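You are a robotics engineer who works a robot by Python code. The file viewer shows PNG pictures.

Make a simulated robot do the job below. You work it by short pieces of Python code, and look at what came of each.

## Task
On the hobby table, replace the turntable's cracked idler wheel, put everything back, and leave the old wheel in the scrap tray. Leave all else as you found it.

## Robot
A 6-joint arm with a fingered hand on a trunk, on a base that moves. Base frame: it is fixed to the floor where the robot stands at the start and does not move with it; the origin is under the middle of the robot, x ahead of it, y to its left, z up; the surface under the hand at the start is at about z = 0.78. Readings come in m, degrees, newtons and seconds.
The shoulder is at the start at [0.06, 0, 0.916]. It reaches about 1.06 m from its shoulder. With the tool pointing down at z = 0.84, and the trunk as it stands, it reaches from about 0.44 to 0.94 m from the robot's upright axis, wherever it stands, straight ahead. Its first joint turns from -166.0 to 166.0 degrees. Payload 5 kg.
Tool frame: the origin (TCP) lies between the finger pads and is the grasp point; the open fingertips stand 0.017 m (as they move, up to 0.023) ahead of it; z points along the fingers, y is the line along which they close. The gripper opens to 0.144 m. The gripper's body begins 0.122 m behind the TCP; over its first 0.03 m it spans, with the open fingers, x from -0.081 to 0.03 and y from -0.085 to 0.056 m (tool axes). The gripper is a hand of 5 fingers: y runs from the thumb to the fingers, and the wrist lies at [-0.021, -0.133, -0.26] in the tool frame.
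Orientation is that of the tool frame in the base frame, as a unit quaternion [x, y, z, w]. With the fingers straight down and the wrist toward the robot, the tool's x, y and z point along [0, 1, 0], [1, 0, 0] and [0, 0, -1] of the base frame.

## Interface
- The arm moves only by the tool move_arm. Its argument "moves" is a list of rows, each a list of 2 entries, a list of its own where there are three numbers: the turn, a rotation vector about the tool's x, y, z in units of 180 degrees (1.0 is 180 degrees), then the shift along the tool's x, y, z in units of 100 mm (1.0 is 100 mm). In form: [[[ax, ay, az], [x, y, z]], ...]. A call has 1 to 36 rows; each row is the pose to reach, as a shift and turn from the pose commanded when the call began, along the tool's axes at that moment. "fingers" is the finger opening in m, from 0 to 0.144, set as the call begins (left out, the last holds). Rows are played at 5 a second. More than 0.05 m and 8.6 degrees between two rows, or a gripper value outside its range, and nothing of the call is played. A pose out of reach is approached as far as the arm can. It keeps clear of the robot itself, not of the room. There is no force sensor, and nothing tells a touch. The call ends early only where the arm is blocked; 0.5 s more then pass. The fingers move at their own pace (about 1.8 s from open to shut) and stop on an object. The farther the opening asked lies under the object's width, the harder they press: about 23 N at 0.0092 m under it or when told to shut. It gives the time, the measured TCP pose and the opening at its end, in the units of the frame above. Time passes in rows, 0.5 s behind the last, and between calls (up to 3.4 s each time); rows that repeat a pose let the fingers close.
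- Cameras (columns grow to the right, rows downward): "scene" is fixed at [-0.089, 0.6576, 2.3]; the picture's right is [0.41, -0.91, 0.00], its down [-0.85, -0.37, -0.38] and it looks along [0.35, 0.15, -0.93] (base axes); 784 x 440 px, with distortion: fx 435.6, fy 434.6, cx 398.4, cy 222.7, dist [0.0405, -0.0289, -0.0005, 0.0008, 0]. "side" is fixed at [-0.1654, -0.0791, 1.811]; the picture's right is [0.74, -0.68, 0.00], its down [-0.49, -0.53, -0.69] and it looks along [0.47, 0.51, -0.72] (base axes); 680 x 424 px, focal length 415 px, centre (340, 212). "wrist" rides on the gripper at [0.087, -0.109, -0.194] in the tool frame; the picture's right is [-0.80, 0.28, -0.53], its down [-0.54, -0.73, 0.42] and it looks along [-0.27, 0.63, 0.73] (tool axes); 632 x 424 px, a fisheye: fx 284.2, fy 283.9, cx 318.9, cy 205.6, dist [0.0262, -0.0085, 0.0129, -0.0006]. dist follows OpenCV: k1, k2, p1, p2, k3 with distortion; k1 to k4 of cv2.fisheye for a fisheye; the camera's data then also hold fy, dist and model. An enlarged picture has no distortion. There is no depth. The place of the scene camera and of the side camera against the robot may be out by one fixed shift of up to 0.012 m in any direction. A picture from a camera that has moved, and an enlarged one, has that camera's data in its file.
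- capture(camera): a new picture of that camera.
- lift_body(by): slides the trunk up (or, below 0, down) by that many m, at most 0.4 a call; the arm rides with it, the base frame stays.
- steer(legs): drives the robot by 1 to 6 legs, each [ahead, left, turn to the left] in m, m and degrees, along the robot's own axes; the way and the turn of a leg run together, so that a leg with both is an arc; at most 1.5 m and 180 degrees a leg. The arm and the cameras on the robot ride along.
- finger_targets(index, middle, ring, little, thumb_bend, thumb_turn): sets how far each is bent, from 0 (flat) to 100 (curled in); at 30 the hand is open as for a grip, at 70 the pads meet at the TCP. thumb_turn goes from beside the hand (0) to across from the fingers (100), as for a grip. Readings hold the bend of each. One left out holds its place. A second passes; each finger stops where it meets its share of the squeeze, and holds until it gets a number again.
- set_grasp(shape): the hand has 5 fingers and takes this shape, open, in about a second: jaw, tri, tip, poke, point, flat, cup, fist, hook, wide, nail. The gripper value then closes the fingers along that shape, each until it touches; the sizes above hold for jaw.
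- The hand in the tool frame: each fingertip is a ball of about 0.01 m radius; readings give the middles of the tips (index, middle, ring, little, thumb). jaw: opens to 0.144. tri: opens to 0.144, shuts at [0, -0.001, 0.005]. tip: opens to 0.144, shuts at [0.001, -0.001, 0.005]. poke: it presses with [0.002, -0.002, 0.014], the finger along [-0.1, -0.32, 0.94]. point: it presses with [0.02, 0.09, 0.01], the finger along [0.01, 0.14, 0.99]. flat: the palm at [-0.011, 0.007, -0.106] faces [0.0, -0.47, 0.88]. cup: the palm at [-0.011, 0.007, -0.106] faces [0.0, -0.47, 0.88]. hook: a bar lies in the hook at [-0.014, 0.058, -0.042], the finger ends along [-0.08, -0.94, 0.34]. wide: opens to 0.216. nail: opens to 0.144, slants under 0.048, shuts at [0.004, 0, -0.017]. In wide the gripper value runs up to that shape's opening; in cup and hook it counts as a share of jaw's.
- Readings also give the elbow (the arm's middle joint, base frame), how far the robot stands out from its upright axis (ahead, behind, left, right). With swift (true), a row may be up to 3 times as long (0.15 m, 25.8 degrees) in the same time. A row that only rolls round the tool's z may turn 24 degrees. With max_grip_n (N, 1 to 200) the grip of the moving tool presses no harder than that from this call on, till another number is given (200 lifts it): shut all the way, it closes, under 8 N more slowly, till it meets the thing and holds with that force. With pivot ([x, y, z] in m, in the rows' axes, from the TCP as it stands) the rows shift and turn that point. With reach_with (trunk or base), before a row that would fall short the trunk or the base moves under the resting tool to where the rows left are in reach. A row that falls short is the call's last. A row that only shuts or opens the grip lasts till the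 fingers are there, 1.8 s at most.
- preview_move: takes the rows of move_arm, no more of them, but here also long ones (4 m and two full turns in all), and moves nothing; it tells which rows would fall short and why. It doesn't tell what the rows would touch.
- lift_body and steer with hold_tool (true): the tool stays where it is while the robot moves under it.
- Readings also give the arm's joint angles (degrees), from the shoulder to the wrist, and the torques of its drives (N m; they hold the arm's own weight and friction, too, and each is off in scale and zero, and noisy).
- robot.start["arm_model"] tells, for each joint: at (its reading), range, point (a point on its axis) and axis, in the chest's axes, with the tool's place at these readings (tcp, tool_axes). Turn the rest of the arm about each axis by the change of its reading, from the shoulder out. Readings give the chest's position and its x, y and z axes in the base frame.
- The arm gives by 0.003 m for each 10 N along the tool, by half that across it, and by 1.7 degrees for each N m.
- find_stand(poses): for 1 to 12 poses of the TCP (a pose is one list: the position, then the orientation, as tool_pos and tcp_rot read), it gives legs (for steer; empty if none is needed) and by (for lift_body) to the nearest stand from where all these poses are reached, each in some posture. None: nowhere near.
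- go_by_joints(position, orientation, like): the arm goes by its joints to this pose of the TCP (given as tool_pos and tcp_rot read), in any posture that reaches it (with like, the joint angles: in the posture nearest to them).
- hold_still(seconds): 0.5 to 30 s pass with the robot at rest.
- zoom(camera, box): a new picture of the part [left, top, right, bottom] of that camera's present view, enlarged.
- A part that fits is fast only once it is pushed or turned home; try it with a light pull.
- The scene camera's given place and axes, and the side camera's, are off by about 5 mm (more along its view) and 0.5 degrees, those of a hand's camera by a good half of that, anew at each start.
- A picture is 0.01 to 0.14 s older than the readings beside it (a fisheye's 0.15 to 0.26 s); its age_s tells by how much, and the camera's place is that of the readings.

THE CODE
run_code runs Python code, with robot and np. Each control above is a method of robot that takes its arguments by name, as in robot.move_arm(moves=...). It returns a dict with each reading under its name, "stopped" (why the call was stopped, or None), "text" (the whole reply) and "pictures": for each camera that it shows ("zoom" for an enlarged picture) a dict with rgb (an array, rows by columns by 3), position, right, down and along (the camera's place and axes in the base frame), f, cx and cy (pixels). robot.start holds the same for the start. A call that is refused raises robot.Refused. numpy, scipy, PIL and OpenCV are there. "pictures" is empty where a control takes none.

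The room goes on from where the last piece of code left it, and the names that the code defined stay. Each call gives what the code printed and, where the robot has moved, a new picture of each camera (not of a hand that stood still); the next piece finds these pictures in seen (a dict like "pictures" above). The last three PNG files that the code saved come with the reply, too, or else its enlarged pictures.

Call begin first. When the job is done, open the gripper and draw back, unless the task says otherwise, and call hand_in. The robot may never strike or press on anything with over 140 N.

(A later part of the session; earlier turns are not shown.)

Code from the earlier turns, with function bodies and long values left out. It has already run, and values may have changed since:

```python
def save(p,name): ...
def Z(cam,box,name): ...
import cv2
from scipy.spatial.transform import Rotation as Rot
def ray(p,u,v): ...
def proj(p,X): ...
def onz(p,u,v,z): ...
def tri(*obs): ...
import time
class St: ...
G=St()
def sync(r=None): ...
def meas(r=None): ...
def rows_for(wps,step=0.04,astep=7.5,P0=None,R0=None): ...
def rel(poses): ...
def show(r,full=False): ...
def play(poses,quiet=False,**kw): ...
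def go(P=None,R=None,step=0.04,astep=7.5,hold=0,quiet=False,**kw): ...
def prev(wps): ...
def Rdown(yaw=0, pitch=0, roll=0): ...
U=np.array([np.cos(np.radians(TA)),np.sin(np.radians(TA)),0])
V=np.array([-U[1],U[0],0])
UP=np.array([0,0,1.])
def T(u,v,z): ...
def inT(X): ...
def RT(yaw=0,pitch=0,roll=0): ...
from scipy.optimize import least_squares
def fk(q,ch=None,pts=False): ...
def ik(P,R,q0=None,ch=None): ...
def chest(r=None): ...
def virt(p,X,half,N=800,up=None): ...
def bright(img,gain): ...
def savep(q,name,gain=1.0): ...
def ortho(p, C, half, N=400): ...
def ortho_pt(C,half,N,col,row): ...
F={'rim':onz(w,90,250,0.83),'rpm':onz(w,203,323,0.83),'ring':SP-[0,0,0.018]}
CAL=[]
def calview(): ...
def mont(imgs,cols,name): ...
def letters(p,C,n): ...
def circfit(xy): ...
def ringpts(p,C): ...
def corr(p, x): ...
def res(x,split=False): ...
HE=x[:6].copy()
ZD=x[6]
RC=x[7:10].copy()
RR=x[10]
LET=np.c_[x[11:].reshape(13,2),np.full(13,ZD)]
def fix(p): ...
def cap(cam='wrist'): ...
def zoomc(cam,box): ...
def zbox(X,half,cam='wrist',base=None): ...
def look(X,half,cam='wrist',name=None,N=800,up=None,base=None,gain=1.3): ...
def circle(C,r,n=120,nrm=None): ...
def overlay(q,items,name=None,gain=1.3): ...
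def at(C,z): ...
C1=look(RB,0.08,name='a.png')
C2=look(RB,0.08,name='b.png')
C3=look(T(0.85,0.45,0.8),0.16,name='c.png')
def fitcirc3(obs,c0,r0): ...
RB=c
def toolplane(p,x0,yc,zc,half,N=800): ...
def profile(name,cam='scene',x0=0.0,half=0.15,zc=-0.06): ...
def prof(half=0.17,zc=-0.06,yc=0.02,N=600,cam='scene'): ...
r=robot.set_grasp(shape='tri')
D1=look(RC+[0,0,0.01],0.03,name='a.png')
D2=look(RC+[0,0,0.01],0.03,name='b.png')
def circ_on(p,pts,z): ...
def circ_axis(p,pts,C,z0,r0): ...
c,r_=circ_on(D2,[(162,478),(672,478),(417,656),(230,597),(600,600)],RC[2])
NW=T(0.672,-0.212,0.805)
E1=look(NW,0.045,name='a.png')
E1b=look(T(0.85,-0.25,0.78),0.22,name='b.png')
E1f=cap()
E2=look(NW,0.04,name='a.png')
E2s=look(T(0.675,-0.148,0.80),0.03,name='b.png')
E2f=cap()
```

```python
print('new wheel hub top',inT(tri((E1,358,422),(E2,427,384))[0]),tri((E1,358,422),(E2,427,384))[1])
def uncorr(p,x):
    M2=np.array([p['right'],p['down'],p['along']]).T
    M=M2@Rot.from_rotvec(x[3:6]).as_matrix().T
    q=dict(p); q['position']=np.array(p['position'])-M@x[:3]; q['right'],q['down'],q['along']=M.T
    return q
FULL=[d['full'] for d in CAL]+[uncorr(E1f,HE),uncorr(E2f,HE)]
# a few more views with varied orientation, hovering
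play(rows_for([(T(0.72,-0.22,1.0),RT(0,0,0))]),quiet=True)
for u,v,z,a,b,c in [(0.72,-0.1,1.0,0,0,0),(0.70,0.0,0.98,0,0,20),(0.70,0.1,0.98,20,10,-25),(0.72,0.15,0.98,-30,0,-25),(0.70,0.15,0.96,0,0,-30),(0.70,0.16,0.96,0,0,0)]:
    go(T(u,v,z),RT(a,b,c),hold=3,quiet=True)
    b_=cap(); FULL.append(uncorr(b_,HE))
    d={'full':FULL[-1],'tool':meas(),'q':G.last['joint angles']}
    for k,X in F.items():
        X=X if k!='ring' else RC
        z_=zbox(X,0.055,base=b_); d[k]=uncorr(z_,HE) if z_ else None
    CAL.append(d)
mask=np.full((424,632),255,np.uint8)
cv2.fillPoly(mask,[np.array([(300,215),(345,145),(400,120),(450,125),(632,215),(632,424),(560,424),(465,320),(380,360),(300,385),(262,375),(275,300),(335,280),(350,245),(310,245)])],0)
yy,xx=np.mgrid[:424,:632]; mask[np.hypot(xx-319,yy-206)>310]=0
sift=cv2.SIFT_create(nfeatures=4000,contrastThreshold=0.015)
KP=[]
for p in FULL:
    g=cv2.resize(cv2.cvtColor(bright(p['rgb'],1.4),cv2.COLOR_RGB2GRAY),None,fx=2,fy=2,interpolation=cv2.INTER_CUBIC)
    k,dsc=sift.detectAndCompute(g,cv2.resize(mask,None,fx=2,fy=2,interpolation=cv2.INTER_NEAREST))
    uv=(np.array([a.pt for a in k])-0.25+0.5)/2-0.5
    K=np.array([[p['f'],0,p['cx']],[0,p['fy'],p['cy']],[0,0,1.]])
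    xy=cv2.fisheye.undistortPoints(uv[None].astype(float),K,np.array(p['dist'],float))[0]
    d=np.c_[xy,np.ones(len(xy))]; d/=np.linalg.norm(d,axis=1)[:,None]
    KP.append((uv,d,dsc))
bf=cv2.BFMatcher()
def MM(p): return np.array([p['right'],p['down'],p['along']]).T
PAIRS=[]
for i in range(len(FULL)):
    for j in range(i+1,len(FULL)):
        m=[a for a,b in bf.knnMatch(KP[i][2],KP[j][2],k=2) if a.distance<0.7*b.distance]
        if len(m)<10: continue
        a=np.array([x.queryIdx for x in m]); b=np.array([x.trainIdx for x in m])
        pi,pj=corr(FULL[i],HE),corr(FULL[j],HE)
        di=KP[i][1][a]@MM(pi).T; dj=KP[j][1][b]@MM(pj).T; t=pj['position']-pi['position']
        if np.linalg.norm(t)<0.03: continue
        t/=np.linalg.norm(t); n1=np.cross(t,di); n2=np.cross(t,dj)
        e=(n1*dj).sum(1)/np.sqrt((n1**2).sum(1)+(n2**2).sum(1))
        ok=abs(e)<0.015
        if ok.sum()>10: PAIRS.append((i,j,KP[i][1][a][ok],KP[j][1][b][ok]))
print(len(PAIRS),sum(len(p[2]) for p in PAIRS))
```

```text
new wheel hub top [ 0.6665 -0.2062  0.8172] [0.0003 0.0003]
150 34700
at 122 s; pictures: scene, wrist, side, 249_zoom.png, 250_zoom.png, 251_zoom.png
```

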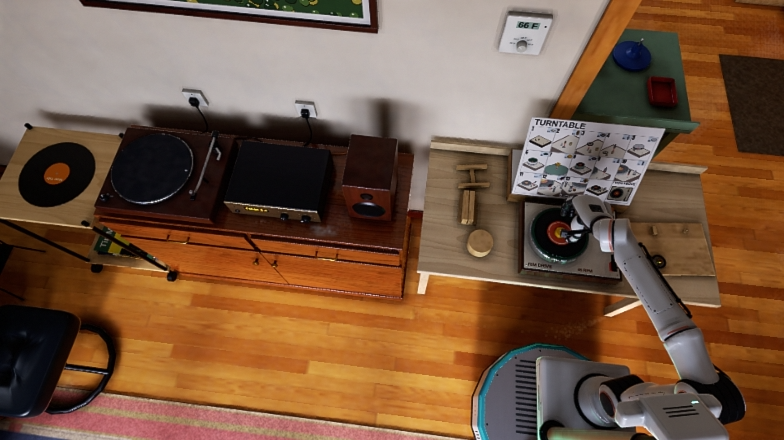

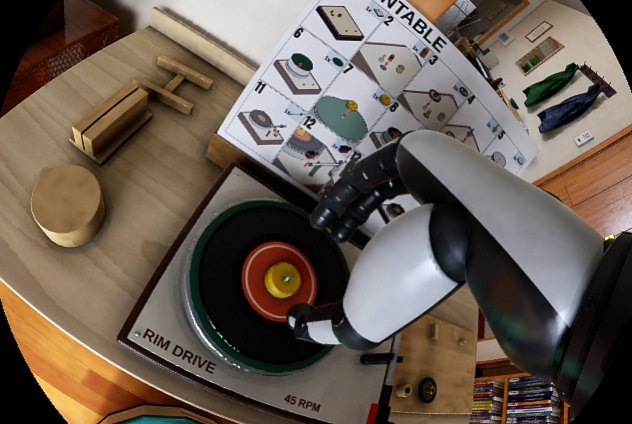

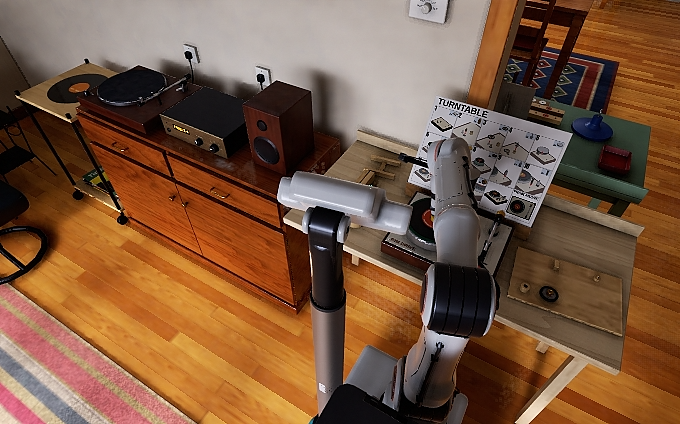

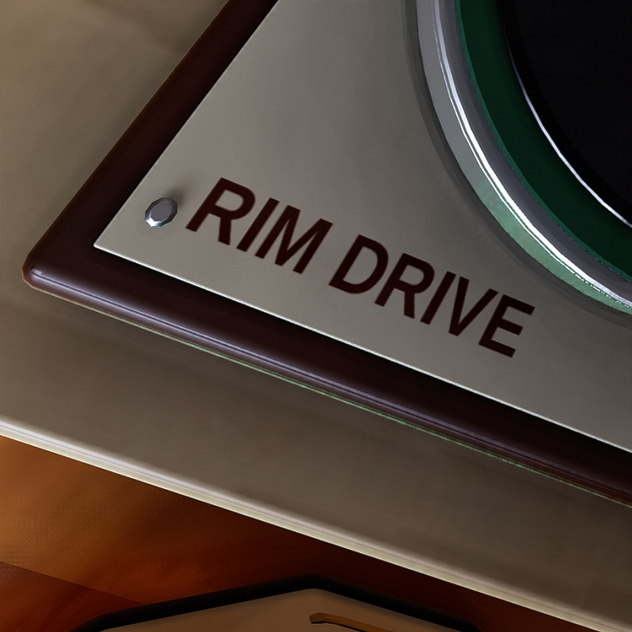

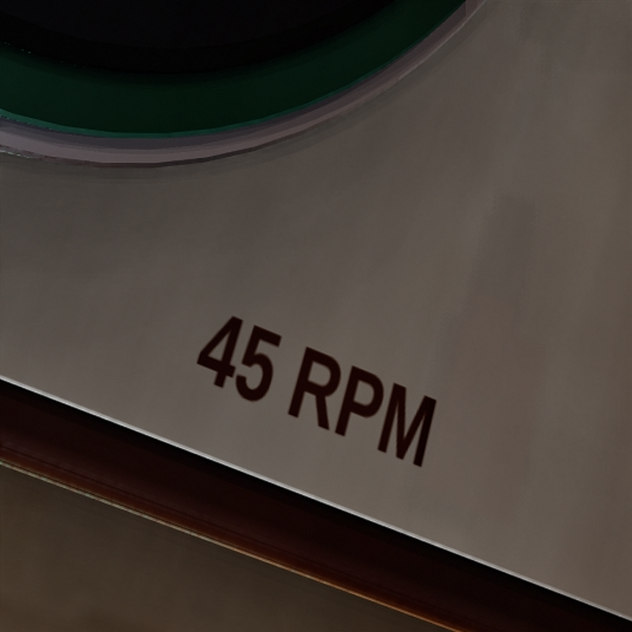

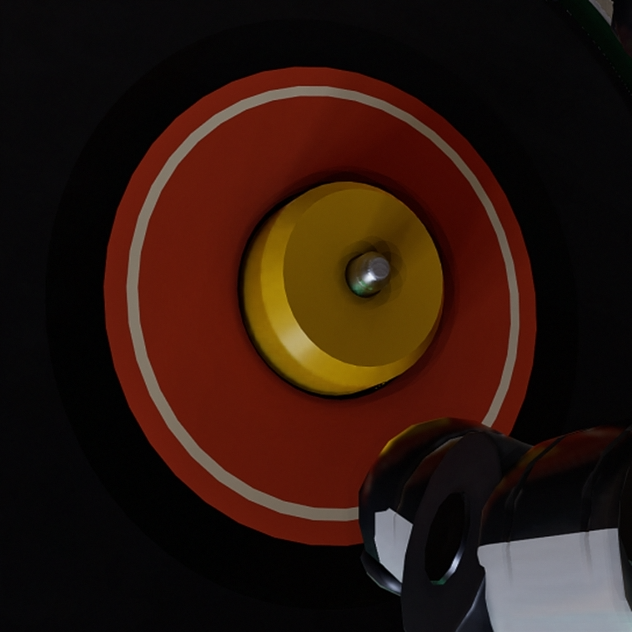

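```python
import scipy.sparse as sps
rng=np.random.default_rng(0)
PS=[(i,j,a[k],b[k]) for i,j,a,b in PAIRS for k in [rng.permutation(len(a))[:120]]]
NV=len(FULL)
calidx=list(range(10))+list(range(12,18))
def camdirs(p,uv):
    uv=np.array(uv,float); d=np.c_[(uv[:,0]-p['cx'])/p['f'],(uv[:,1]-p['cy'])/p['f'],np.ones(len(uv))]
    return d/np.linalg.norm(d,axis=1)[:,None]
LO_=[];RO_=[]
for vi,d in zip(calidx,CAL):
    for k,n,o in(('rim',8,0),('rpm',5,8)):
        if d[k] is None: continue
        p=corr(d[k],HE); C=LET[o:o+n].mean(0)
        N=600;half=0.05
        im=ortho(p,C,half,N).astype(float); g=im[...,1]
        bg=np.percentile(g[260:340,150:450],80); m=(g<bg*0.55).astype(np.uint8); m[:240]=0; m[360:]=0
        nl,lab,st,ce=cv2.connectedComponentsWithStats(m)
        L=sorted([ce[i] for i in range(1,nl) if 55<st[i,3]<80 and st[i,2]<90 and st[i,4]>400],key=lambda c:c[0])
        if len(L)==n: LO_.append((vi,np.arange(o,o+n),camdirs(p,[proj(p,ortho_pt(C,half,N,*c)) for c in L])))
    try:
        p=corr(d['ring'],HE); rp,c,r_=ringpts(p,RC); RO_.append((vi,camdirs(p,rp))); print(vi,inT(c),round(r_,5),len(rp))
    except Exception as e: print(vi,'no ring',e)
M0=[]
for p in FULL:
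    u_,s_,vt=np.linalg.svd(MM(p)); M0.append(u_@vt)
def poses_(x):
    h=x[:6]; Rh=Rot.from_rotvec(h[3:]).as_matrix(); out=[]
    for i,p in enumerate(FULL):
        n=x[37+6*i:43+6*i]; Rn=Rot.from_rotvec(n[3:]).as_matrix()
        tcp_off=M0[i]@np.array([-0.003,0.049,0.234])
        pos=p['position']+M0[i]@h[:3]; tcp=p['position']+tcp_off
        out.append((tcp+n[:3]+Rn@(pos-tcp),Rn@M0[i]@Rh))
    return out
SP_,SR_=0.0005,np.radians(0.12)
def res2(x):
    ps=poses_(x); o=[]
    for i,j,a,b in PS:
        di=a@ps[i][1].T; dj=b@ps[j][1].T; t=ps[j][0]-ps[i][0]; t=t/np.linalg.norm(t)
        n1=np.cross(t,di); n2=np.cross(t,dj)
        e=(n1*dj).sum(1)/np.sqrt((n1**2).sum(1)+(n2**2).sum(1))/0.0015
        o.append(np.sign(e)*np.sqrt(np.log1p(e**2))*0.7)
    zd=x[6];c=x[7:10];rr=x[10];XY=x[11:37].reshape(13,2)
    for vi,js,d in LO_:
        D=d@ps[vi][1].T; X=ps[vi][0]+D*((zd-ps[vi][0][2])/D[:,2])[:,None]; o.append(((X[:,:2]-XY[js])/0.00015).ravel())
    for vi,d in RO_:
        D=d@ps[vi][1].T; X=ps[vi][0]+D*((c[2]-ps[vi][0][2])/D[:,2])[:,None]; o.append((np.linalg.norm(X[:,:2]-c[:2],axis=1)-rr)/0.00015)
    o.append((x[37:].reshape(-1,6)/np.array([SP_]*3+[SR_]*3)).ravel())
    return np.concatenate(o)
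x0=np.r_[HE,ZD,RC,RR,LET[:,:2].ravel(),np.zeros(6*NV)]
t0=time.time(); s=least_squares(res2,x0,x_scale=1e-3,max_nfev=15); x=s.x
print(time.time()-t0,s.cost,np.sum(res2(x0)**2)/2,len(s.fun))
print('shift mm',x[:3]*1000,'rot deg',np.degrees(x[3:6]),'deck z',x[6],'ring',inT(x[7:10]),x[10])
n=x[37:].reshape(-1,6); print(np.c_[n[:,:3]*1000,np.degrees(n[:,3:])].round(2))
print('sd',np.sqrt(np.diag(np.linalg.inv(s.jac.T@s.jac)))[:11]*1000)
```

```text
0 [0.7039 0.1608 0.8791] 0.03867 24
1 [0.7051 0.1599 0.8791] 0.03884 24
2 [0.7057 0.16   0.8791] 0.03908 24
3 [0.7056 0.1609 0.8791] 0.03898 24
4 [0.706  0.1594 0.8791] 0.03885 24
5 [0.7043 0.1594 0.8791] 0.03876 24
6 [0.7041 0.1593 0.8791] 0.0389 24
7 [0.7046 0.1594 0.8791] 0.03871 24
8 [0.7052 0.1595 0.8791] 0.03899 24
9 [0.7037 0.1595 0.8791] 0.03857 24
12 [0.7064 0.1619 0.8791] 0.03948 24
13 [0.7054 0.1621 0.8791] 0.0391 24
14 [0.7047 0.1579 0.8791] 0.03876 24
15 [0.7043 0.1553 0.8791] 0.03921 24
16 [0.7057 0.1578 0.8791] 0.03909 24
17 [0.7054 0.1591 0.8791] 0.03902 21
41.58111333847046 1516.8026327342081 31169.096405817872 16837
shift mm [-4.4002 -0.483  -1.254 ] rot deg [-0.1443  0.0563  0.3663] deck z 0.8413490983158896 ring [0.7042 0.1596 0.8833] 0.03900125848182884
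[[ 0.73 -1.05  2.58 -0.06  0.18 -0.06]
 [ 0.07  0.18  0.15 -0.16 -0.07  0.01]
 [-0.41 -0.45 -0.32 -0.1   0.34  0.02]
 [ 0.81 -0.83 -0.92 -0.03 -0.05 -0.01]
 [-0.83  0.44 -0.87  0.08  0.04  0.05]
 [-0.19  0.81  0.01  0.11 -0.04 -0.04]
 [ 0.95  0.4   0.02  0.06 -0.02  0.02]
 [-0.59  0.13  1.04  0.07 -0.19 -0.08]
 [-0.7  -0.18 -0.36  0.1   0.16  0.16]
 [ 0.85 -0.44  0.36 -0.14 -0.25 -0.  ]
 [-0.16 -0.28 -0.38  0.03  0.08 -0.04]
 [-0.08  0.29 -0.35  0.07 -0.03 -0.04]
 [-0.59  0.19 -0.8  -0.16 -0.01 -0.05]
 [-0.48 -0.39  0.56 -0.12 -0.04  0.  ]
 [-0.12  0.19  1.27  0.33 -0.01 -0.04]
 [-0.23  1.17 -1.09  0.03  0.05  0.07]
 [ 0.72 -0.59 -0.12 -0.11 -0.03  0.13]
 [ 0.26  0.43 -0.78 -0.02  0.02  0.02]]
sd [0.4349 0.4166 0.5311 0.8564 0.743  0.8635 0.52   0.3495 0.3111 0.5099 0.0457]
at 122 s; pictures: none, as the robot has not moved
```

```python
HE_old=HE.copy(); HE=x[:6].copy(); ZD=x[6]; RC=x[7:10].copy(); RR=x[10]; LET=np.c_[x[11:37].reshape(13,2),np.full(13,ZD)]
PS_BA=poses_(x)
def recorr(q):
    # virtual/zoom picture corrected with the old calibration -> new one
    raw=q.get('raw',q); new=corr(uncorr(raw,HE_old),HE)
    Dm=MM(new)@MM(raw).T
    o=dict(q); o['position']=new['position']
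    for k in('right','down','along'): o[k]=Dm@np.array(q[k])
    return o
C1n,C2n,C3n,D1n,D2n,E1n,E2n,E1bn,E1fn,E2fn,E2sn=[recorr(q) for q in (C1,C2,C3,D1,D2,E1,E2,E1b,E1f,E2f,E2s)]
c,r,e=fitcirc3([(C1n,[(133,438),(162,345),(262,266),(372,250),(486,283),(570,375),(584,440),(545,552),(440,607),(322,616),(215,585),(150,500)]),
 (C2n,[(162,447),(190,345),(275,268),(386,238),(498,266),(577,340),(606,447),(577,560),(497,638),(383,665),(273,637),(188,560)])],RB,0.045)
RB=c; print('round',inT(RB),r)
print('slot base bottom',inT(tri((C1n,518,287),(C2n,334,179))[0]),inT(tri((C1n,300,155),(C2n,44,185))[0]))
print('spindle top',inT(tri((D1n,429,342),(D2n,415,291))[0]))
NW=tri((E1n,358,422),(E2n,427,384))[0]; print('hub top',inT(NW))
c,r,e=fitcirc3([(E1n,[(131,455),(348,239),(567,450),(350,658),(195,303),(500,300)]),(E2n,[(178,465),(427,266),(673,465),(425,659),(245,325),(605,322)])],NW-[0,0,0.01],0.024); print('tyre top',inT(c),r,e)
print('board corners',[inT(tri((E1fn,*a),(E2fn,*b))[0]) for a,b in [((103,286),(23,319)),((183,153),(150,117))]])
for n,uv,z in [('rail L',(122,221),.783),('rail R',(465,170),.783),('riser',(131,451),.783),('board BL',(97,521),.795),('board BR',(637,364),.795),('table edge',(600,247),.783)]:
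    print(n,inT(onz(E1bn,*uv,z)))
mont([cv2.resize(bright(E1f['rgb'],1.6)[130:330,80:280],(700,700),interpolation=cv2.INTER_CUBIC),cv2.resize(bright(E2f['rgb'],1.6)[100:360,0:260],(700,700),interpolation=cv2.INTER_CUBIC)],2,'a.png')
```

```text
round [0.6668 0.4211 0.8269] 0.04461764822064393
slot base bottom [0.7437 0.436  0.7843] [0.7446 0.5054 0.7828]
spindle top [0.7042 0.1588 0.9009]
hub top [ 0.6659 -0.2069  0.8164]
tyre top [ 0.6662 -0.2073  0.805 ] 0.0244932714678815 0.3774314305984359
board corners [array([ 0.6122, -0.1077,  0.788 ]), array([ 0.8099, -0.0896,  0.7875])]
rail L [ 1.055 -0.109  0.783]
rail R [ 1.0511 -0.3552  0.783 ]
riser [ 0.8546 -0.1057  0.783 ]
board BL [ 0.8075 -0.0909  0.795 ]
board BR [ 0.8322 -0.3823  0.795 ]
table edge [ 0.9437 -0.4139  0.783 ]
at 122 s; pictures: a.png
```

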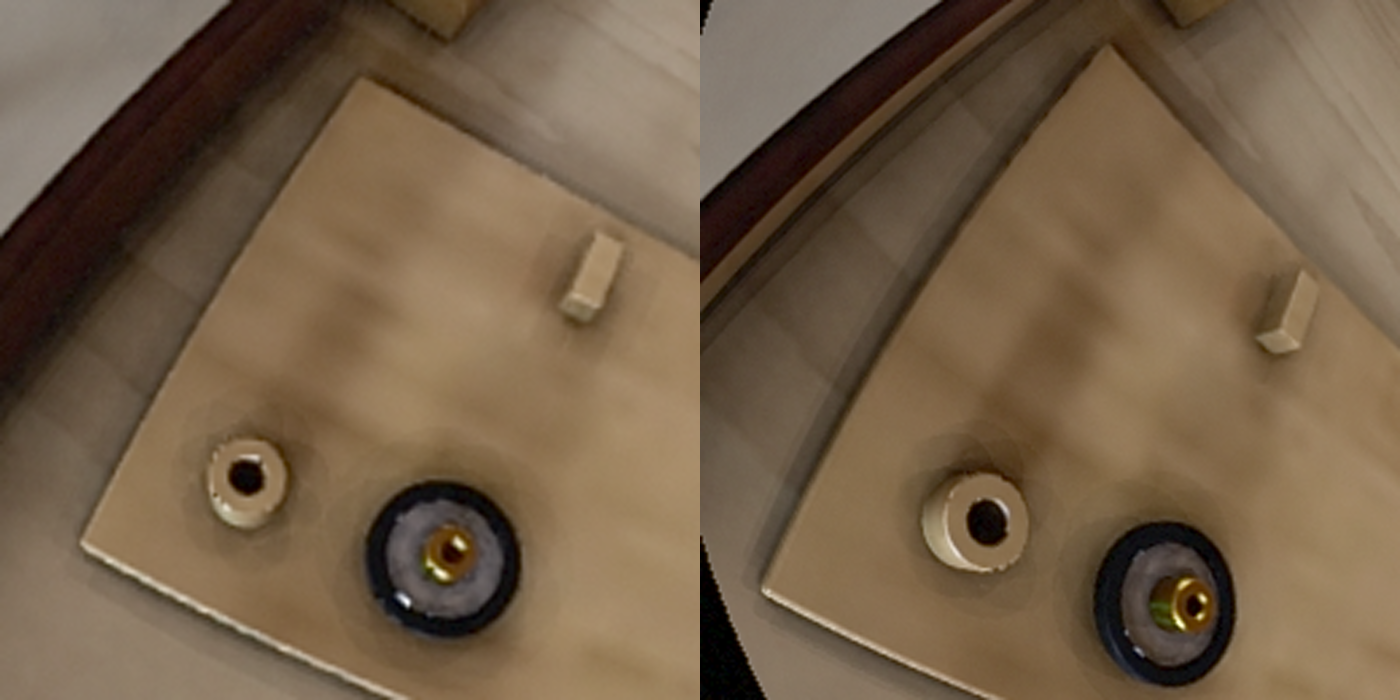

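```python
Ts=[];Rs=[]
for d in CAL:
    p=corr(d['full'],HE); P,R=d['tool']
    Ts.append(R.inv().apply(p['position']-P)); Rs.append((R.inv()*Rot.from_matrix(MM(p))).as_quat())
CT=np.mean(Ts,0); CRm=Rot.from_quat(Rs).mean().as_matrix(); print(CT,np.std(Ts,0)*1000,CRm.T)
def toolpose(p):
    # tool pose implied by the (zoom) picture's camera pose
    R=MM(p)@CRm.T; return np.array(p['position'])-R@CT, Rot.from_matrix(R)
def totool(p,X):
    P,R=toolpose(p); return R.inv().apply(np.array(X)-P)
def sample(img,uv):
    uv=np.asarray(uv,np.float32); sh=uv.shape[:-1]
    o=cv2.remap(img.astype(np.float32),uv[...,0].reshape(sh[0],-1),uv[...,1].reshape(sh[0],-1),cv2.INTER_LINEAR)
    return o.reshape(*sh,-1)
def basis(n):
    n=np.array(n,float)/np.linalg.norm(n); a=np.cross(V,n); a/=np.linalg.norm(a); return a,np.cross(n,a),n
def ring_edge(p,C,n=UP,w=0.006,NA=96):
    a,b,n=basis(n); t=np.linspace(0,2*np.pi,NA,endpoint=False); rs=np.linspace(RR-w,RR+w,161)
    X=np.array(C)+rs[None,:,None]*(np.cos(t)[:,None,None]*a+np.sin(t)[:,None,None]*b)
    uv=proj(p,X.reshape(-1,3)).reshape(NA,-1,2); S=sample(p['rgb'],uv); out=[]
    for k in range(NA):
        s=S[k]; g=cv2.GaussianBlur(s[:,1][None],(0,0),1.5)[0]; i=int(np.argmax(g*(s[:,0]>s[:,2]*1.05)))
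        if i<22 or i>138: continue
        lo,hi=s[i-22],s[i+22]
        if not(lo[0]>2.0*lo[1] and hi[0]>2.0*hi[1] and lo[0]>25 and hi[0]>25 and g[i]>1.8*max(lo[1],hi[1])): continue
        ww=np.clip(g[i-22:i+23]-(g[i]+max(lo[1],hi[1]))/2,0,None)>0
        c=(np.arange(i-22,i+23)*ww).sum()/ww.sum()
        out.append([np.interp(c,np.arange(161),uv[k,:,0]),np.interp(c,np.arange(161),uv[k,:,1])])
    return np.array(out)
def fitcircle_cam(p,sets,C,n=UP,free=False):
    # sets: list of (pixels, radius, height above C along n[, picture])
    o=np.array(p['position'])
    Ds=[np.array([ray(s[3] if len(s)>3 else p,*q)[1] for q in s[0]]) for s in sets]
    a0,b0,n0=basis(n)
    def f(x):
        nn=n0+x[3]*a0+x[4]*b0 if free else n0; nn=nn/np.linalg.norm(nn); e=[]
        for D,s in zip(Ds,sets):
            c=x[:3]+s[2]*nn; X=o+D*(((c-o)@nn)/(D@nn))[:,None]; e.append((np.linalg.norm(X-c,axis=1)-s[1])*1000)
        return np.concatenate(e)
    s=least_squares(f,np.r_[C,[0,0] if free else []],x_scale=1e-3,loss='soft_l1',f_scale=0.1)
    nn=n0+s.x[3]*a0+s.x[4]*b0 if free else n0
    return s.x[:3],nn/np.linalg.norm(nn),np.std(s.fun)
def ringfit(C,n=UP,free=False,base=None,p=None):
    p=p or zbox(C,0.052,base=base); c=np.array(C); nn=n
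    for w in (0.006,0.006):
        e=ring_edge(p,c,nn); c,nn,sd=fitcircle_cam(p,[(e,RR,0)],c,nn,free)
    return dict(c=c,n=nn,sd=sd,k=len(e),p=p,tool=totool(p,c),e=e)
o=ringfit(RC); print(inT(o['c']),o['sd'],o['k'],o['tool'])
o=ringfit(RC,free=True); print(inT(o['c']),np.degrees(inT(o['n'])[:2]),o['sd'],o['k'],o['tool'])
go(at(RC,0.925)-U*0.001,RT(),fingers=0.058,hold=4)
o=ringfit(RC); print(inT(o['c']),o['sd'],o['k'],o['tool'])
q=look(RC+[0,0,0.02],0.055); P,R=toolpose(q['raw']); overlay(q,[P+R.apply(G.last['fingertips'])[[0,1,4]],circle(o['c'],RR)],'a.png')
```

```text
[ 0.0912 -0.1116 -0.1924] [0.8763 0.7483 0.9368] [[-0.7991  0.2785 -0.5327]
 [-0.537  -0.729   0.4245]
 [-0.2701  0.6253  0.7321]]
[0.7038 0.1592 0.884 ] 0.04098110189675776 38 [0.0009 0.0025 0.0769]
[0.7038 0.1592 0.8841] [-0.0838 -0.0376] 0.03852392648836285 52 [0.0009 0.0025 0.0769]
t 122.8 pos [0.6254 0.3617 0.9243] err mm [ 1.4958  0.2039 -0.7   ] rot err [0.2  0.28 0.2 ] w 0.0583 stopped None
[0.7046 0.1587 0.8837] 0.037548815391149626 45 [-0.0004 -0.0005  0.0415]
at 123 s; pictures: scene, wrist, side, a.png
```

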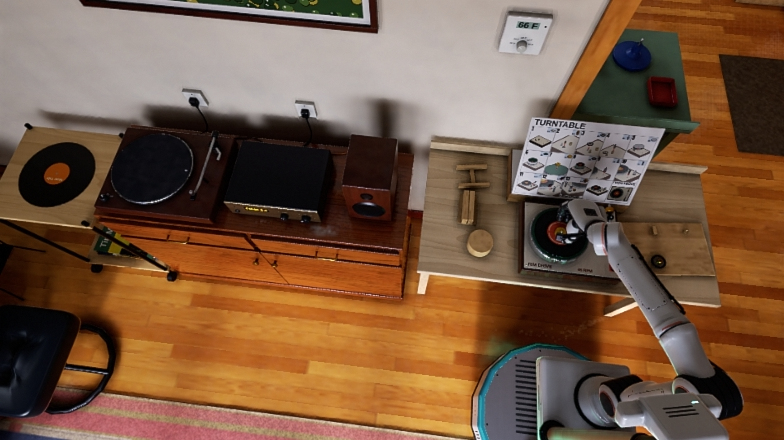

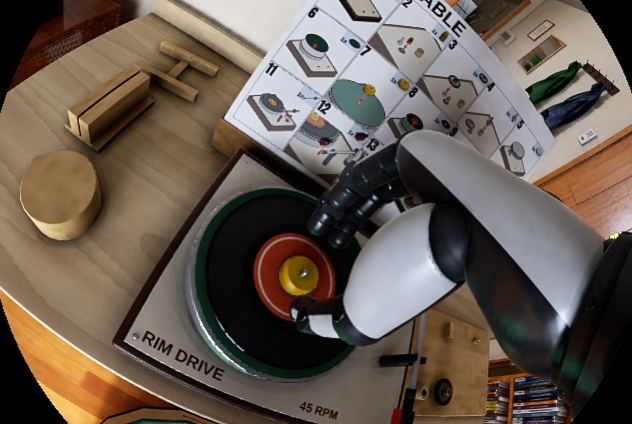

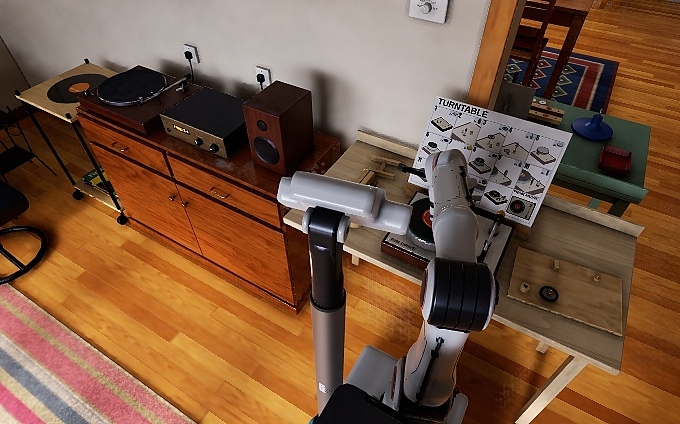

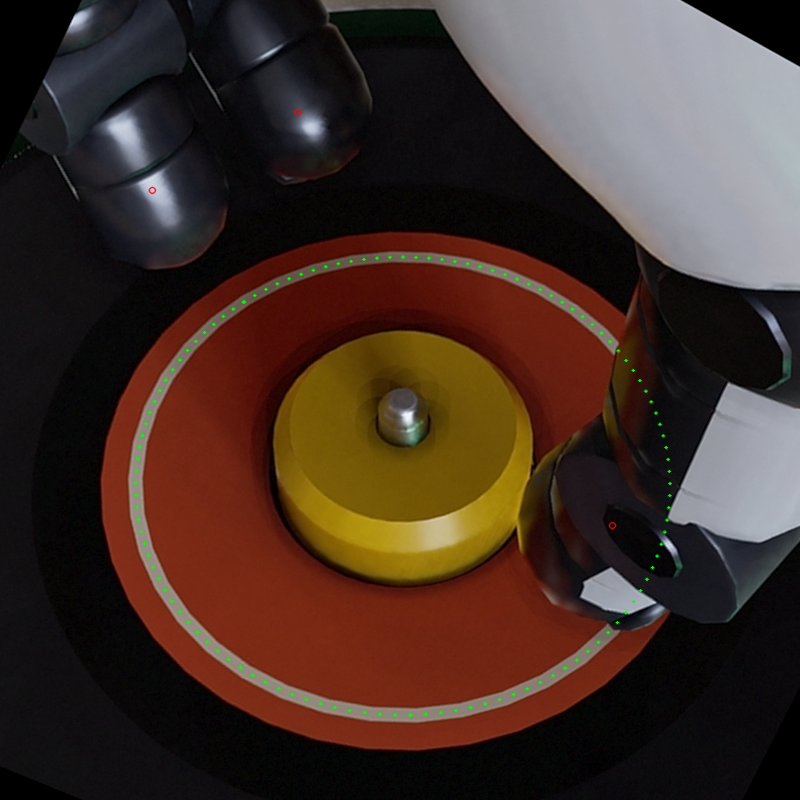

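```python
def tmove(d,**kw):
    return go(G.P+G.R.apply(d),**kw)
tmove([-0.0004,-0.001,0.0225],step=0.008,hold=3)
o=ringfit(RC); print(inT(o['c']),o['sd'],o['k'],o['tool'])
r=go(hold=12,fingers=0.0,max_grip_n=8); show(r,True)
o=ringfit(RC); print(inT(o['c']),o['sd'],o['k'],o['tool'])
q=look(RC+[0,0,0.01],0.05,name='a.png'); AD0=q
```

```text
t 124.1 pos [0.6242 0.3609 0.9027] err mm [1.1316 0.0832 0.2   ] rot err [0.2  0.28 0.2 ] w 0.0584 stopped None
[0.7042 0.159  0.8833] 0.2778999469223866 29 [0.     0.0011 0.0196]
t 128.6 pos [0.6253 0.3618 0.9028] err mm [2.2316 0.9832 0.3   ] rot err [0.14 0.18 0.2 ] w 0.0219 stopped None
t 128.6 pos [0.6253 0.3618 0.9028] err mm [2.2316 0.9832 0.3   ] rot err [0.14 0.18 0.2 ] w 0.0219 stopped None
 joints [-19.9, -6.3, 0.0, 115.9, -31.4, 41.4, 22.3] tq [0.52, -24.34, -0.53, -22.16, -0.53, -1.74, 0.16]
 bend [63.0, 64.0, 99.0, 100.0, 63.0, 100.0] tips [[0.0114, 0.021, 0.0063], [-0.0121, 0.0209, 0.0063], [-0.0358, -0.0085, -0.0874], [-0.0523, -0.0106, -0.0956], [0.0001, -0.0233, 0.0041]]
[0.7036 0.159  0.8833] 0.04344640460835704 26 [ 0.0001 -0.0001  0.0198]
at 129 s; pictures: scene, wrist, side, a.png
```

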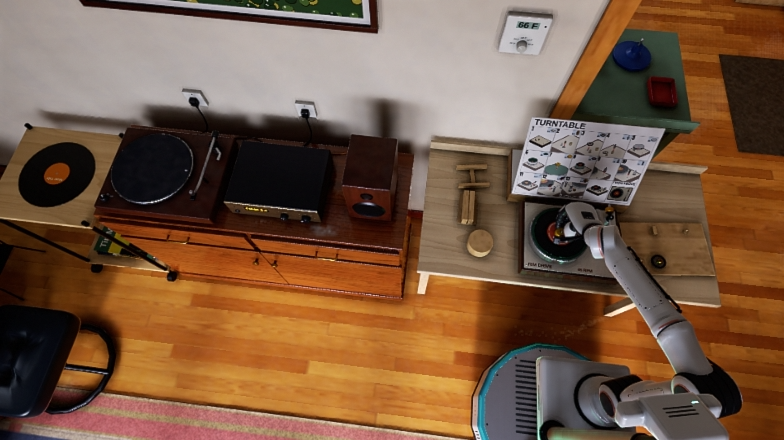

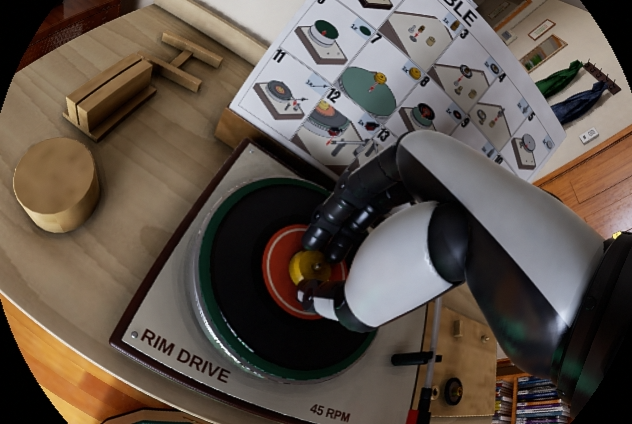

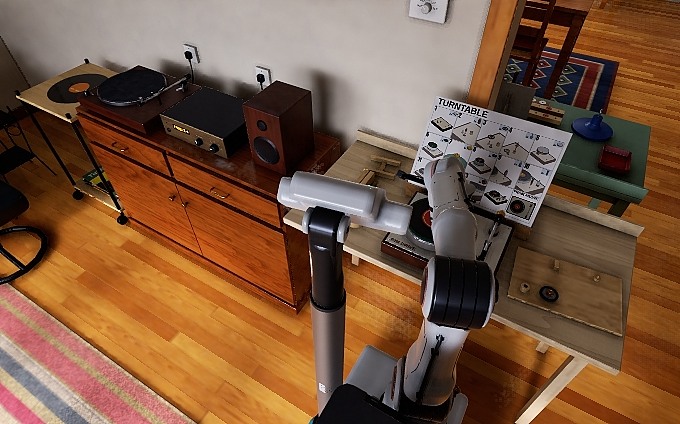

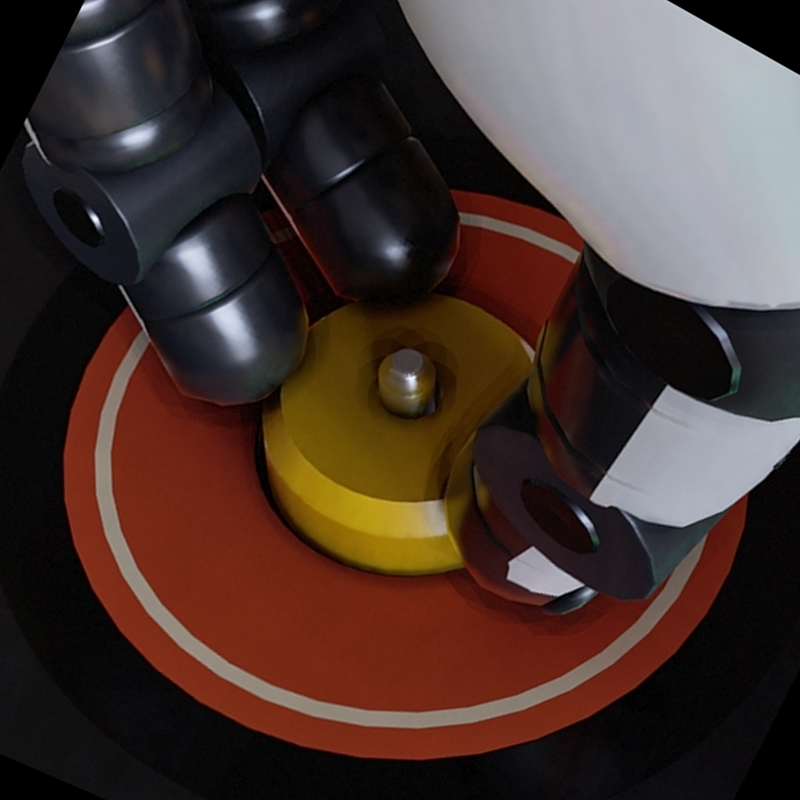

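```python
r=tmove([0,0,-0.006],step=0.002,hold=3); show(r,True)
o=ringfit(RC); print(inT(o['c']),o['sd'],o['k'],o['tool'])
q=look(RC+[0,0,0.01],0.05,name='a.png')
```

```text
t 129.9 pos [0.6249 0.3594 0.908 ] err mm [ 1.8316 -1.4168 -0.5   ] rot err [0.14 0.18 0.11] w 0.0186 stopped None
t 129.9 pos [0.6249 0.3594 0.908 ] err mm [ 1.8316 -1.4168 -0.5   ] rot err [0.14 0.18 0.11] w 0.0186 stopped None
 joints [-19.9, -6.5, 0.0, 115.4, -31.4, 42.1, 21.6] tq [-0.38, -25.62, -0.69, -22.3, -0.28, -1.72, 0.22]
 bend [68.0, 65.0, 100.0, 100.0, 65.0, 100.0] tips [[0.0117, 0.0146, 0.0053], [-0.0129, 0.0188, 0.0052], [-0.0358, -0.0085, -0.0874], [-0.052, -0.0098, -0.0963], [0.0017, -0.016, 0.0022]]
[0.7029 0.16   0.8822] 0.03863995791242075 30 [ 0.001  -0.0009  0.0253]
at 131 s; pictures: scene, wrist, side, a.png
```

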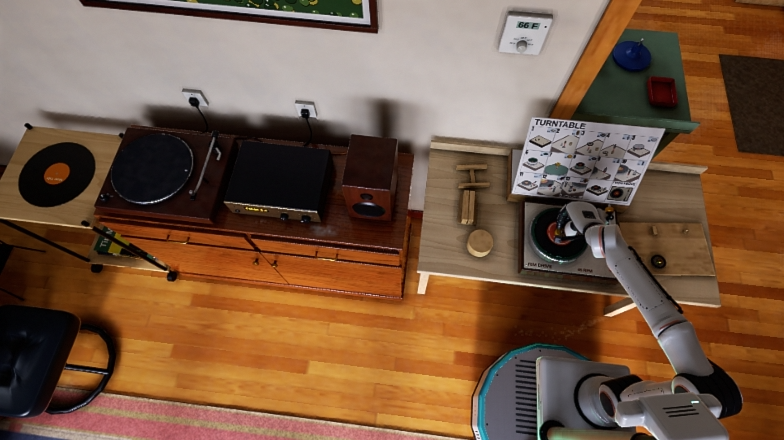

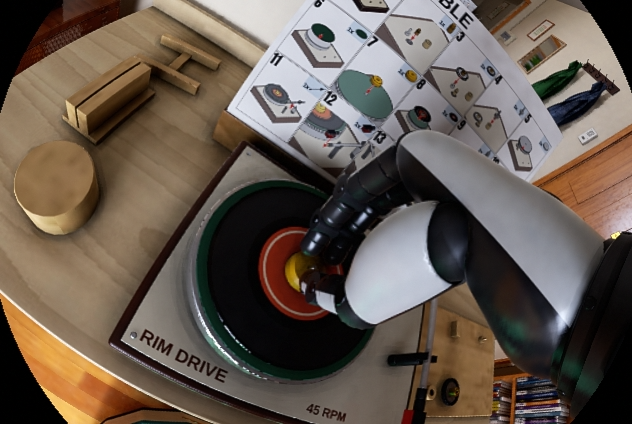

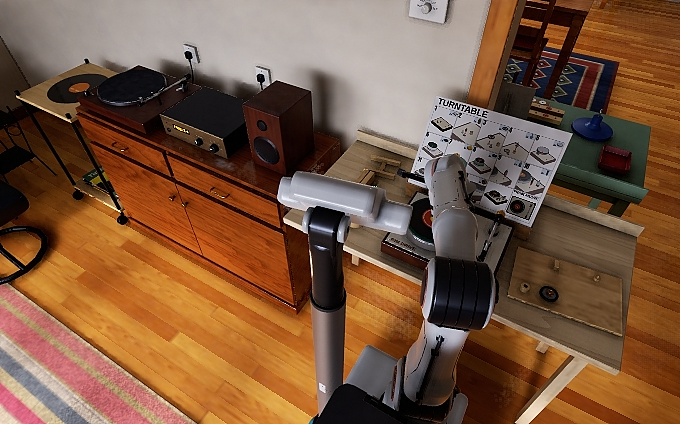

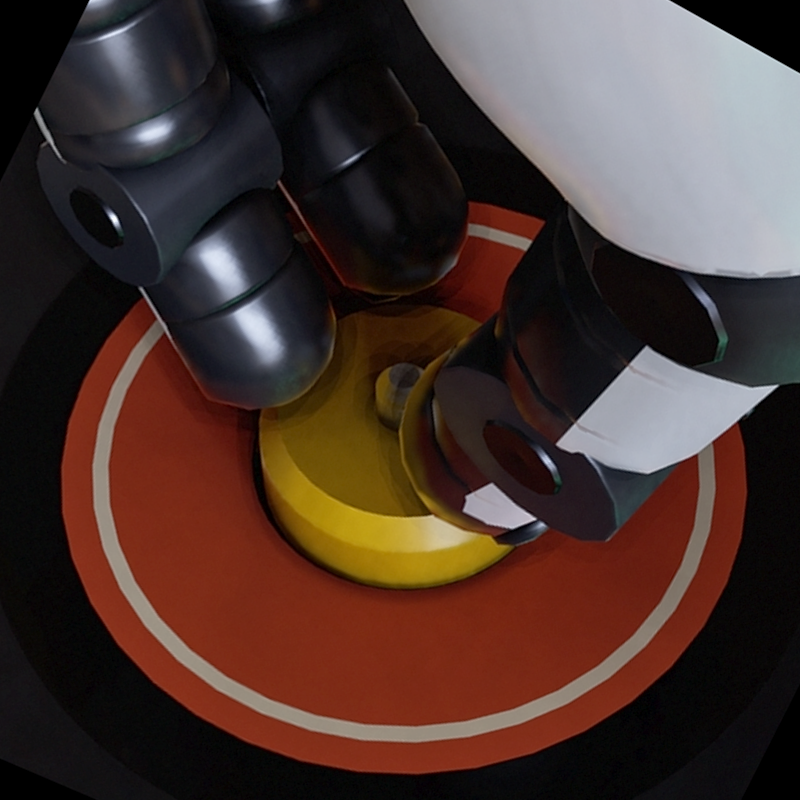

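```python
def ring_edge(p,C,n=UP,w=0.006,NA=120):
    a,b,n=basis(n); t=np.linspace(0,2*np.pi,NA,endpoint=False); rs=np.linspace(RR-w,RR+w,161)
    X=np.array(C)+rs[None,:,None]*(np.cos(t)[:,None,None]*a+np.sin(t)[:,None,None]*b)
    uv=proj(p,X.reshape(-1,3)).reshape(NA,-1,2); S=sample(p['rgb'],uv); out=[]
    for k in range(NA):
        s=cv2.GaussianBlur(S[k][None],(0,0),1.5)[0]; g=s[:,1]; best=None
        sc=g[26:-26]-np.maximum(g[:-52],g[52:]); red=(s[:,0]>1.7*s[:,1])&(s[:,0]>15)
        sc=sc*(red[:-52]&red[52:]); i=int(np.argmax(sc))+26
        if sc[i-26]<8 or g[i]<1.6*max(g[i-26],g[i+26]): continue
        seg=g[i-26:i+27]; th=(g[i]+max(seg[0],seg[-1]))/2; ww=np.nonzero(seg>th)[0]
        if not 17<len(ww)<38: continue
        c=i-26+ww.mean()
        out.append([np.interp(c,np.arange(161),uv[k,:,0]),np.interp(c,np.arange(161),uv[k,:,1])])
    return np.array(out)
go(hold=6,fingers=0.052,quiet=True)
tmove([0,0,0.004],step=0.004,hold=2,quiet=True)
for i in range(8):
    r=tmove([0,0,0.001],hold=2,quiet=True)
    o=ringfit(RC); print(round(G.P[2],4),r['tool_pos'][2],o['tool']*1000,o['k'],round(o['sd'],2),r['joint torques'][1],r['joint torques'][3],r['joint torques'][5],np.array(r['fingertips'])[[0,1,4],2])
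    if G.P[2]-0.8833+0.0004<o['tool'][2]-0.0018: break
q=look(RC+[0,0,0.01],0.05,name='a.png')
```

```text
0.9035 0.9024 [ 0.8379  0.2883 19.9244] 74 0.18 -25.75 -24.68 -2.46 [0.0066 0.0047 0.0051]
0.9025 0.9017 [-0.1299  0.6309 18.8994] 69 0.08 -26.33 -24.89 -2.51 [0.0066 0.0047 0.0051]
0.9015 0.9006 [-0.1298 -0.1957 17.8113] 68 0.13 -26.48 -24.49 -2.56 [0.0066 0.0047 0.0051]
0.9005 0.9 [ 0.0532 -0.2586 16.5785] 67 0.54 -26.1 -24.53 -2.46 [0.0066 0.0047 0.0051]
0.8995 0.8978 [ 0.2571 -0.2259 15.9419] 67 0.13 -25.63 -23.15 -2.38 [0.0066 0.0047 0.004 ]
0.8985 0.8977 [ 0.4072 -0.319  15.811 ] 70 0.23 -24.49 -22.29 -2.03 [0.0066 0.0047 0.0035]
0.8975 0.8979 [ 0.9105 -0.5785 15.5089] 67 0.06 -21.56 -21.17 -1.8 [0.0066 0.0047 0.0051]
0.8965 0.8975 [ 0.1535 -0.4628 15.535 ] 67 0.26 -22.18 -19.91 -1.87 [0.0066 0.0047 0.0043]
at 142 s; pictures: scene, wrist, side, a.png
```

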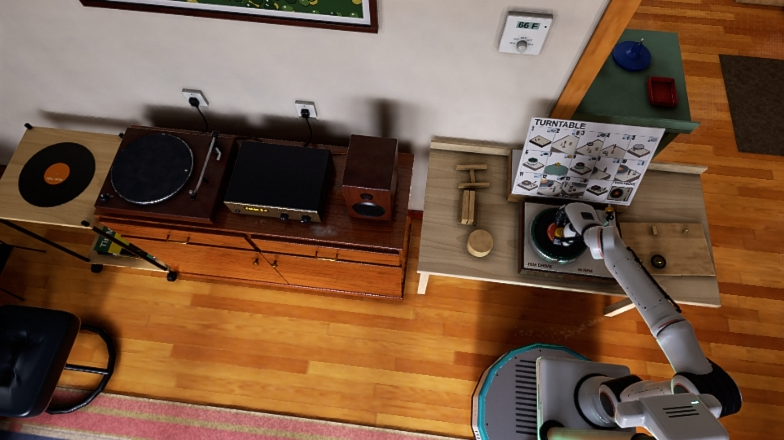

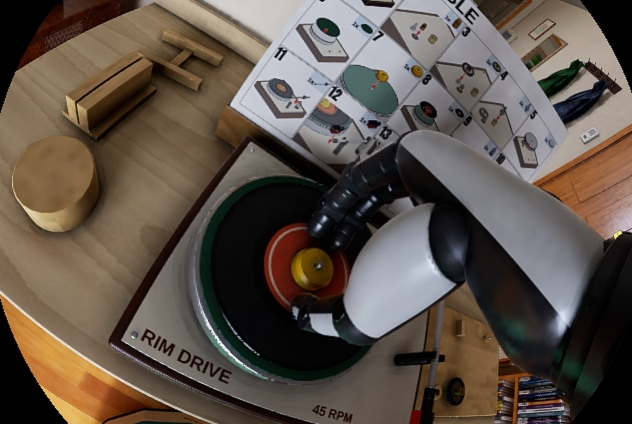

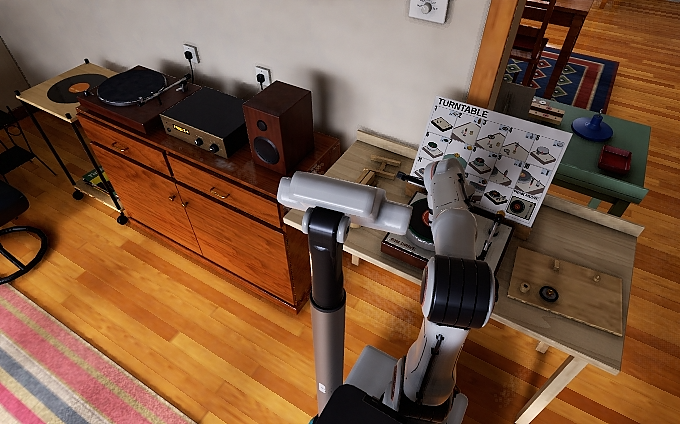

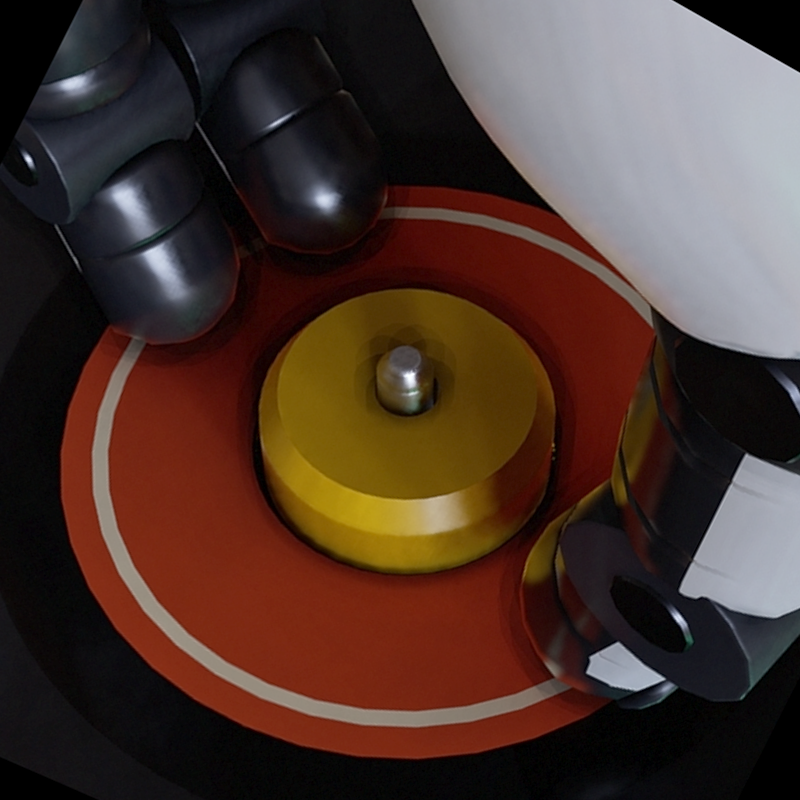

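```python
def tq(r=None):
    r=r or G.last; t=r['joint torques']; return (t[1],t[3],t[5])
r=go(at(G.P,0.9000),hold=2,quiet=True)
o=ringfit(RC); print(o['tool']*1000,tq())
r=go(hold=12,fingers=0.0,max_grip_n=8); show(r,True)
o=ringfit(RC); print(o['tool']*1000,tq())
AD0=look(RC+[0,0,0.01],0.05,name='a.png'); AD0_cmd=(G.P.copy(),G.R); AD0_ring=o
r=tmove([0,0,-0.006],step=0.002,hold=3); show(r,True)
o=ringfit(RC); print(o['tool']*1000,tq())
q=look(RC+[0,0,0.01],0.05,name='b.png')
```

```text
[ 0.3587 -0.0121 16.6608] (-25.23, -24.9, -2.42)
t 146.8 pos [0.6242 0.3602 0.9006] err mm [ 1.1316 -0.6168  0.6   ] rot err [0.14 0.18 0.11] w 0.028 stopped None
t 146.8 pos [0.6242 0.3602 0.9006] err mm [ 1.1316 -0.6168  0.6   ] rot err [0.14 0.18 0.11] w 0.028 stopped None
 joints [-19.9, -6.1, 0.0, 116.1, -31.4, 41.0, 22.6] tq [0.96, -25.06, -0.39, -22.8, -0.6, -1.96, 0.18]
 bend [63.0, 63.0, 100.0, 100.0, 62.0, 100.0] tips [[0.0116, 0.0213, 0.0053], [-0.0117, 0.0239, 0.0049], [-0.0362, -0.0078, -0.0885], [-0.0522, -0.0093, -0.0974], [-0.0007, -0.0256, 0.0041]]
[ 0.2312 -0.4335 17.0514] (-25.06, -22.8, -1.96)
t 148.5 pos [0.6256 0.3611 0.9063] err mm [2.5316 0.2832 0.3   ] rot err [0.14 0.18 0.11] w 0.0242 stopped None
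t 148.5 pos [0.6256 0.3611 0.9063] err mm [2.5316 0.2832 0.3   ] rot err [0.14 0.18 0.11] w 0.0242 stopped None
 joints [-19.9, -6.4, 0.0, 115.5, -31.3, 41.9, 21.8] tq [0.45, -24.77, -0.43, -22.61, -0.46, -1.9, 0.17]
 bend [67.0, 64.0, 100.0, 100.0, 63.0, 100.0] tips [[0.0117, 0.0175, 0.0049], [-0.0132, 0.021, 0.0059], [-0.0366, -0.0067, -0.0899], [-0.0522, -0.0093, -0.0974], [0.0007, -0.0197, 0.003]]
[ 0.544  -0.3781 22.9017] (-24.77, -22.61, -1.9)
at 148 s; pictures: scene, wrist, side, a.png, b.png
```

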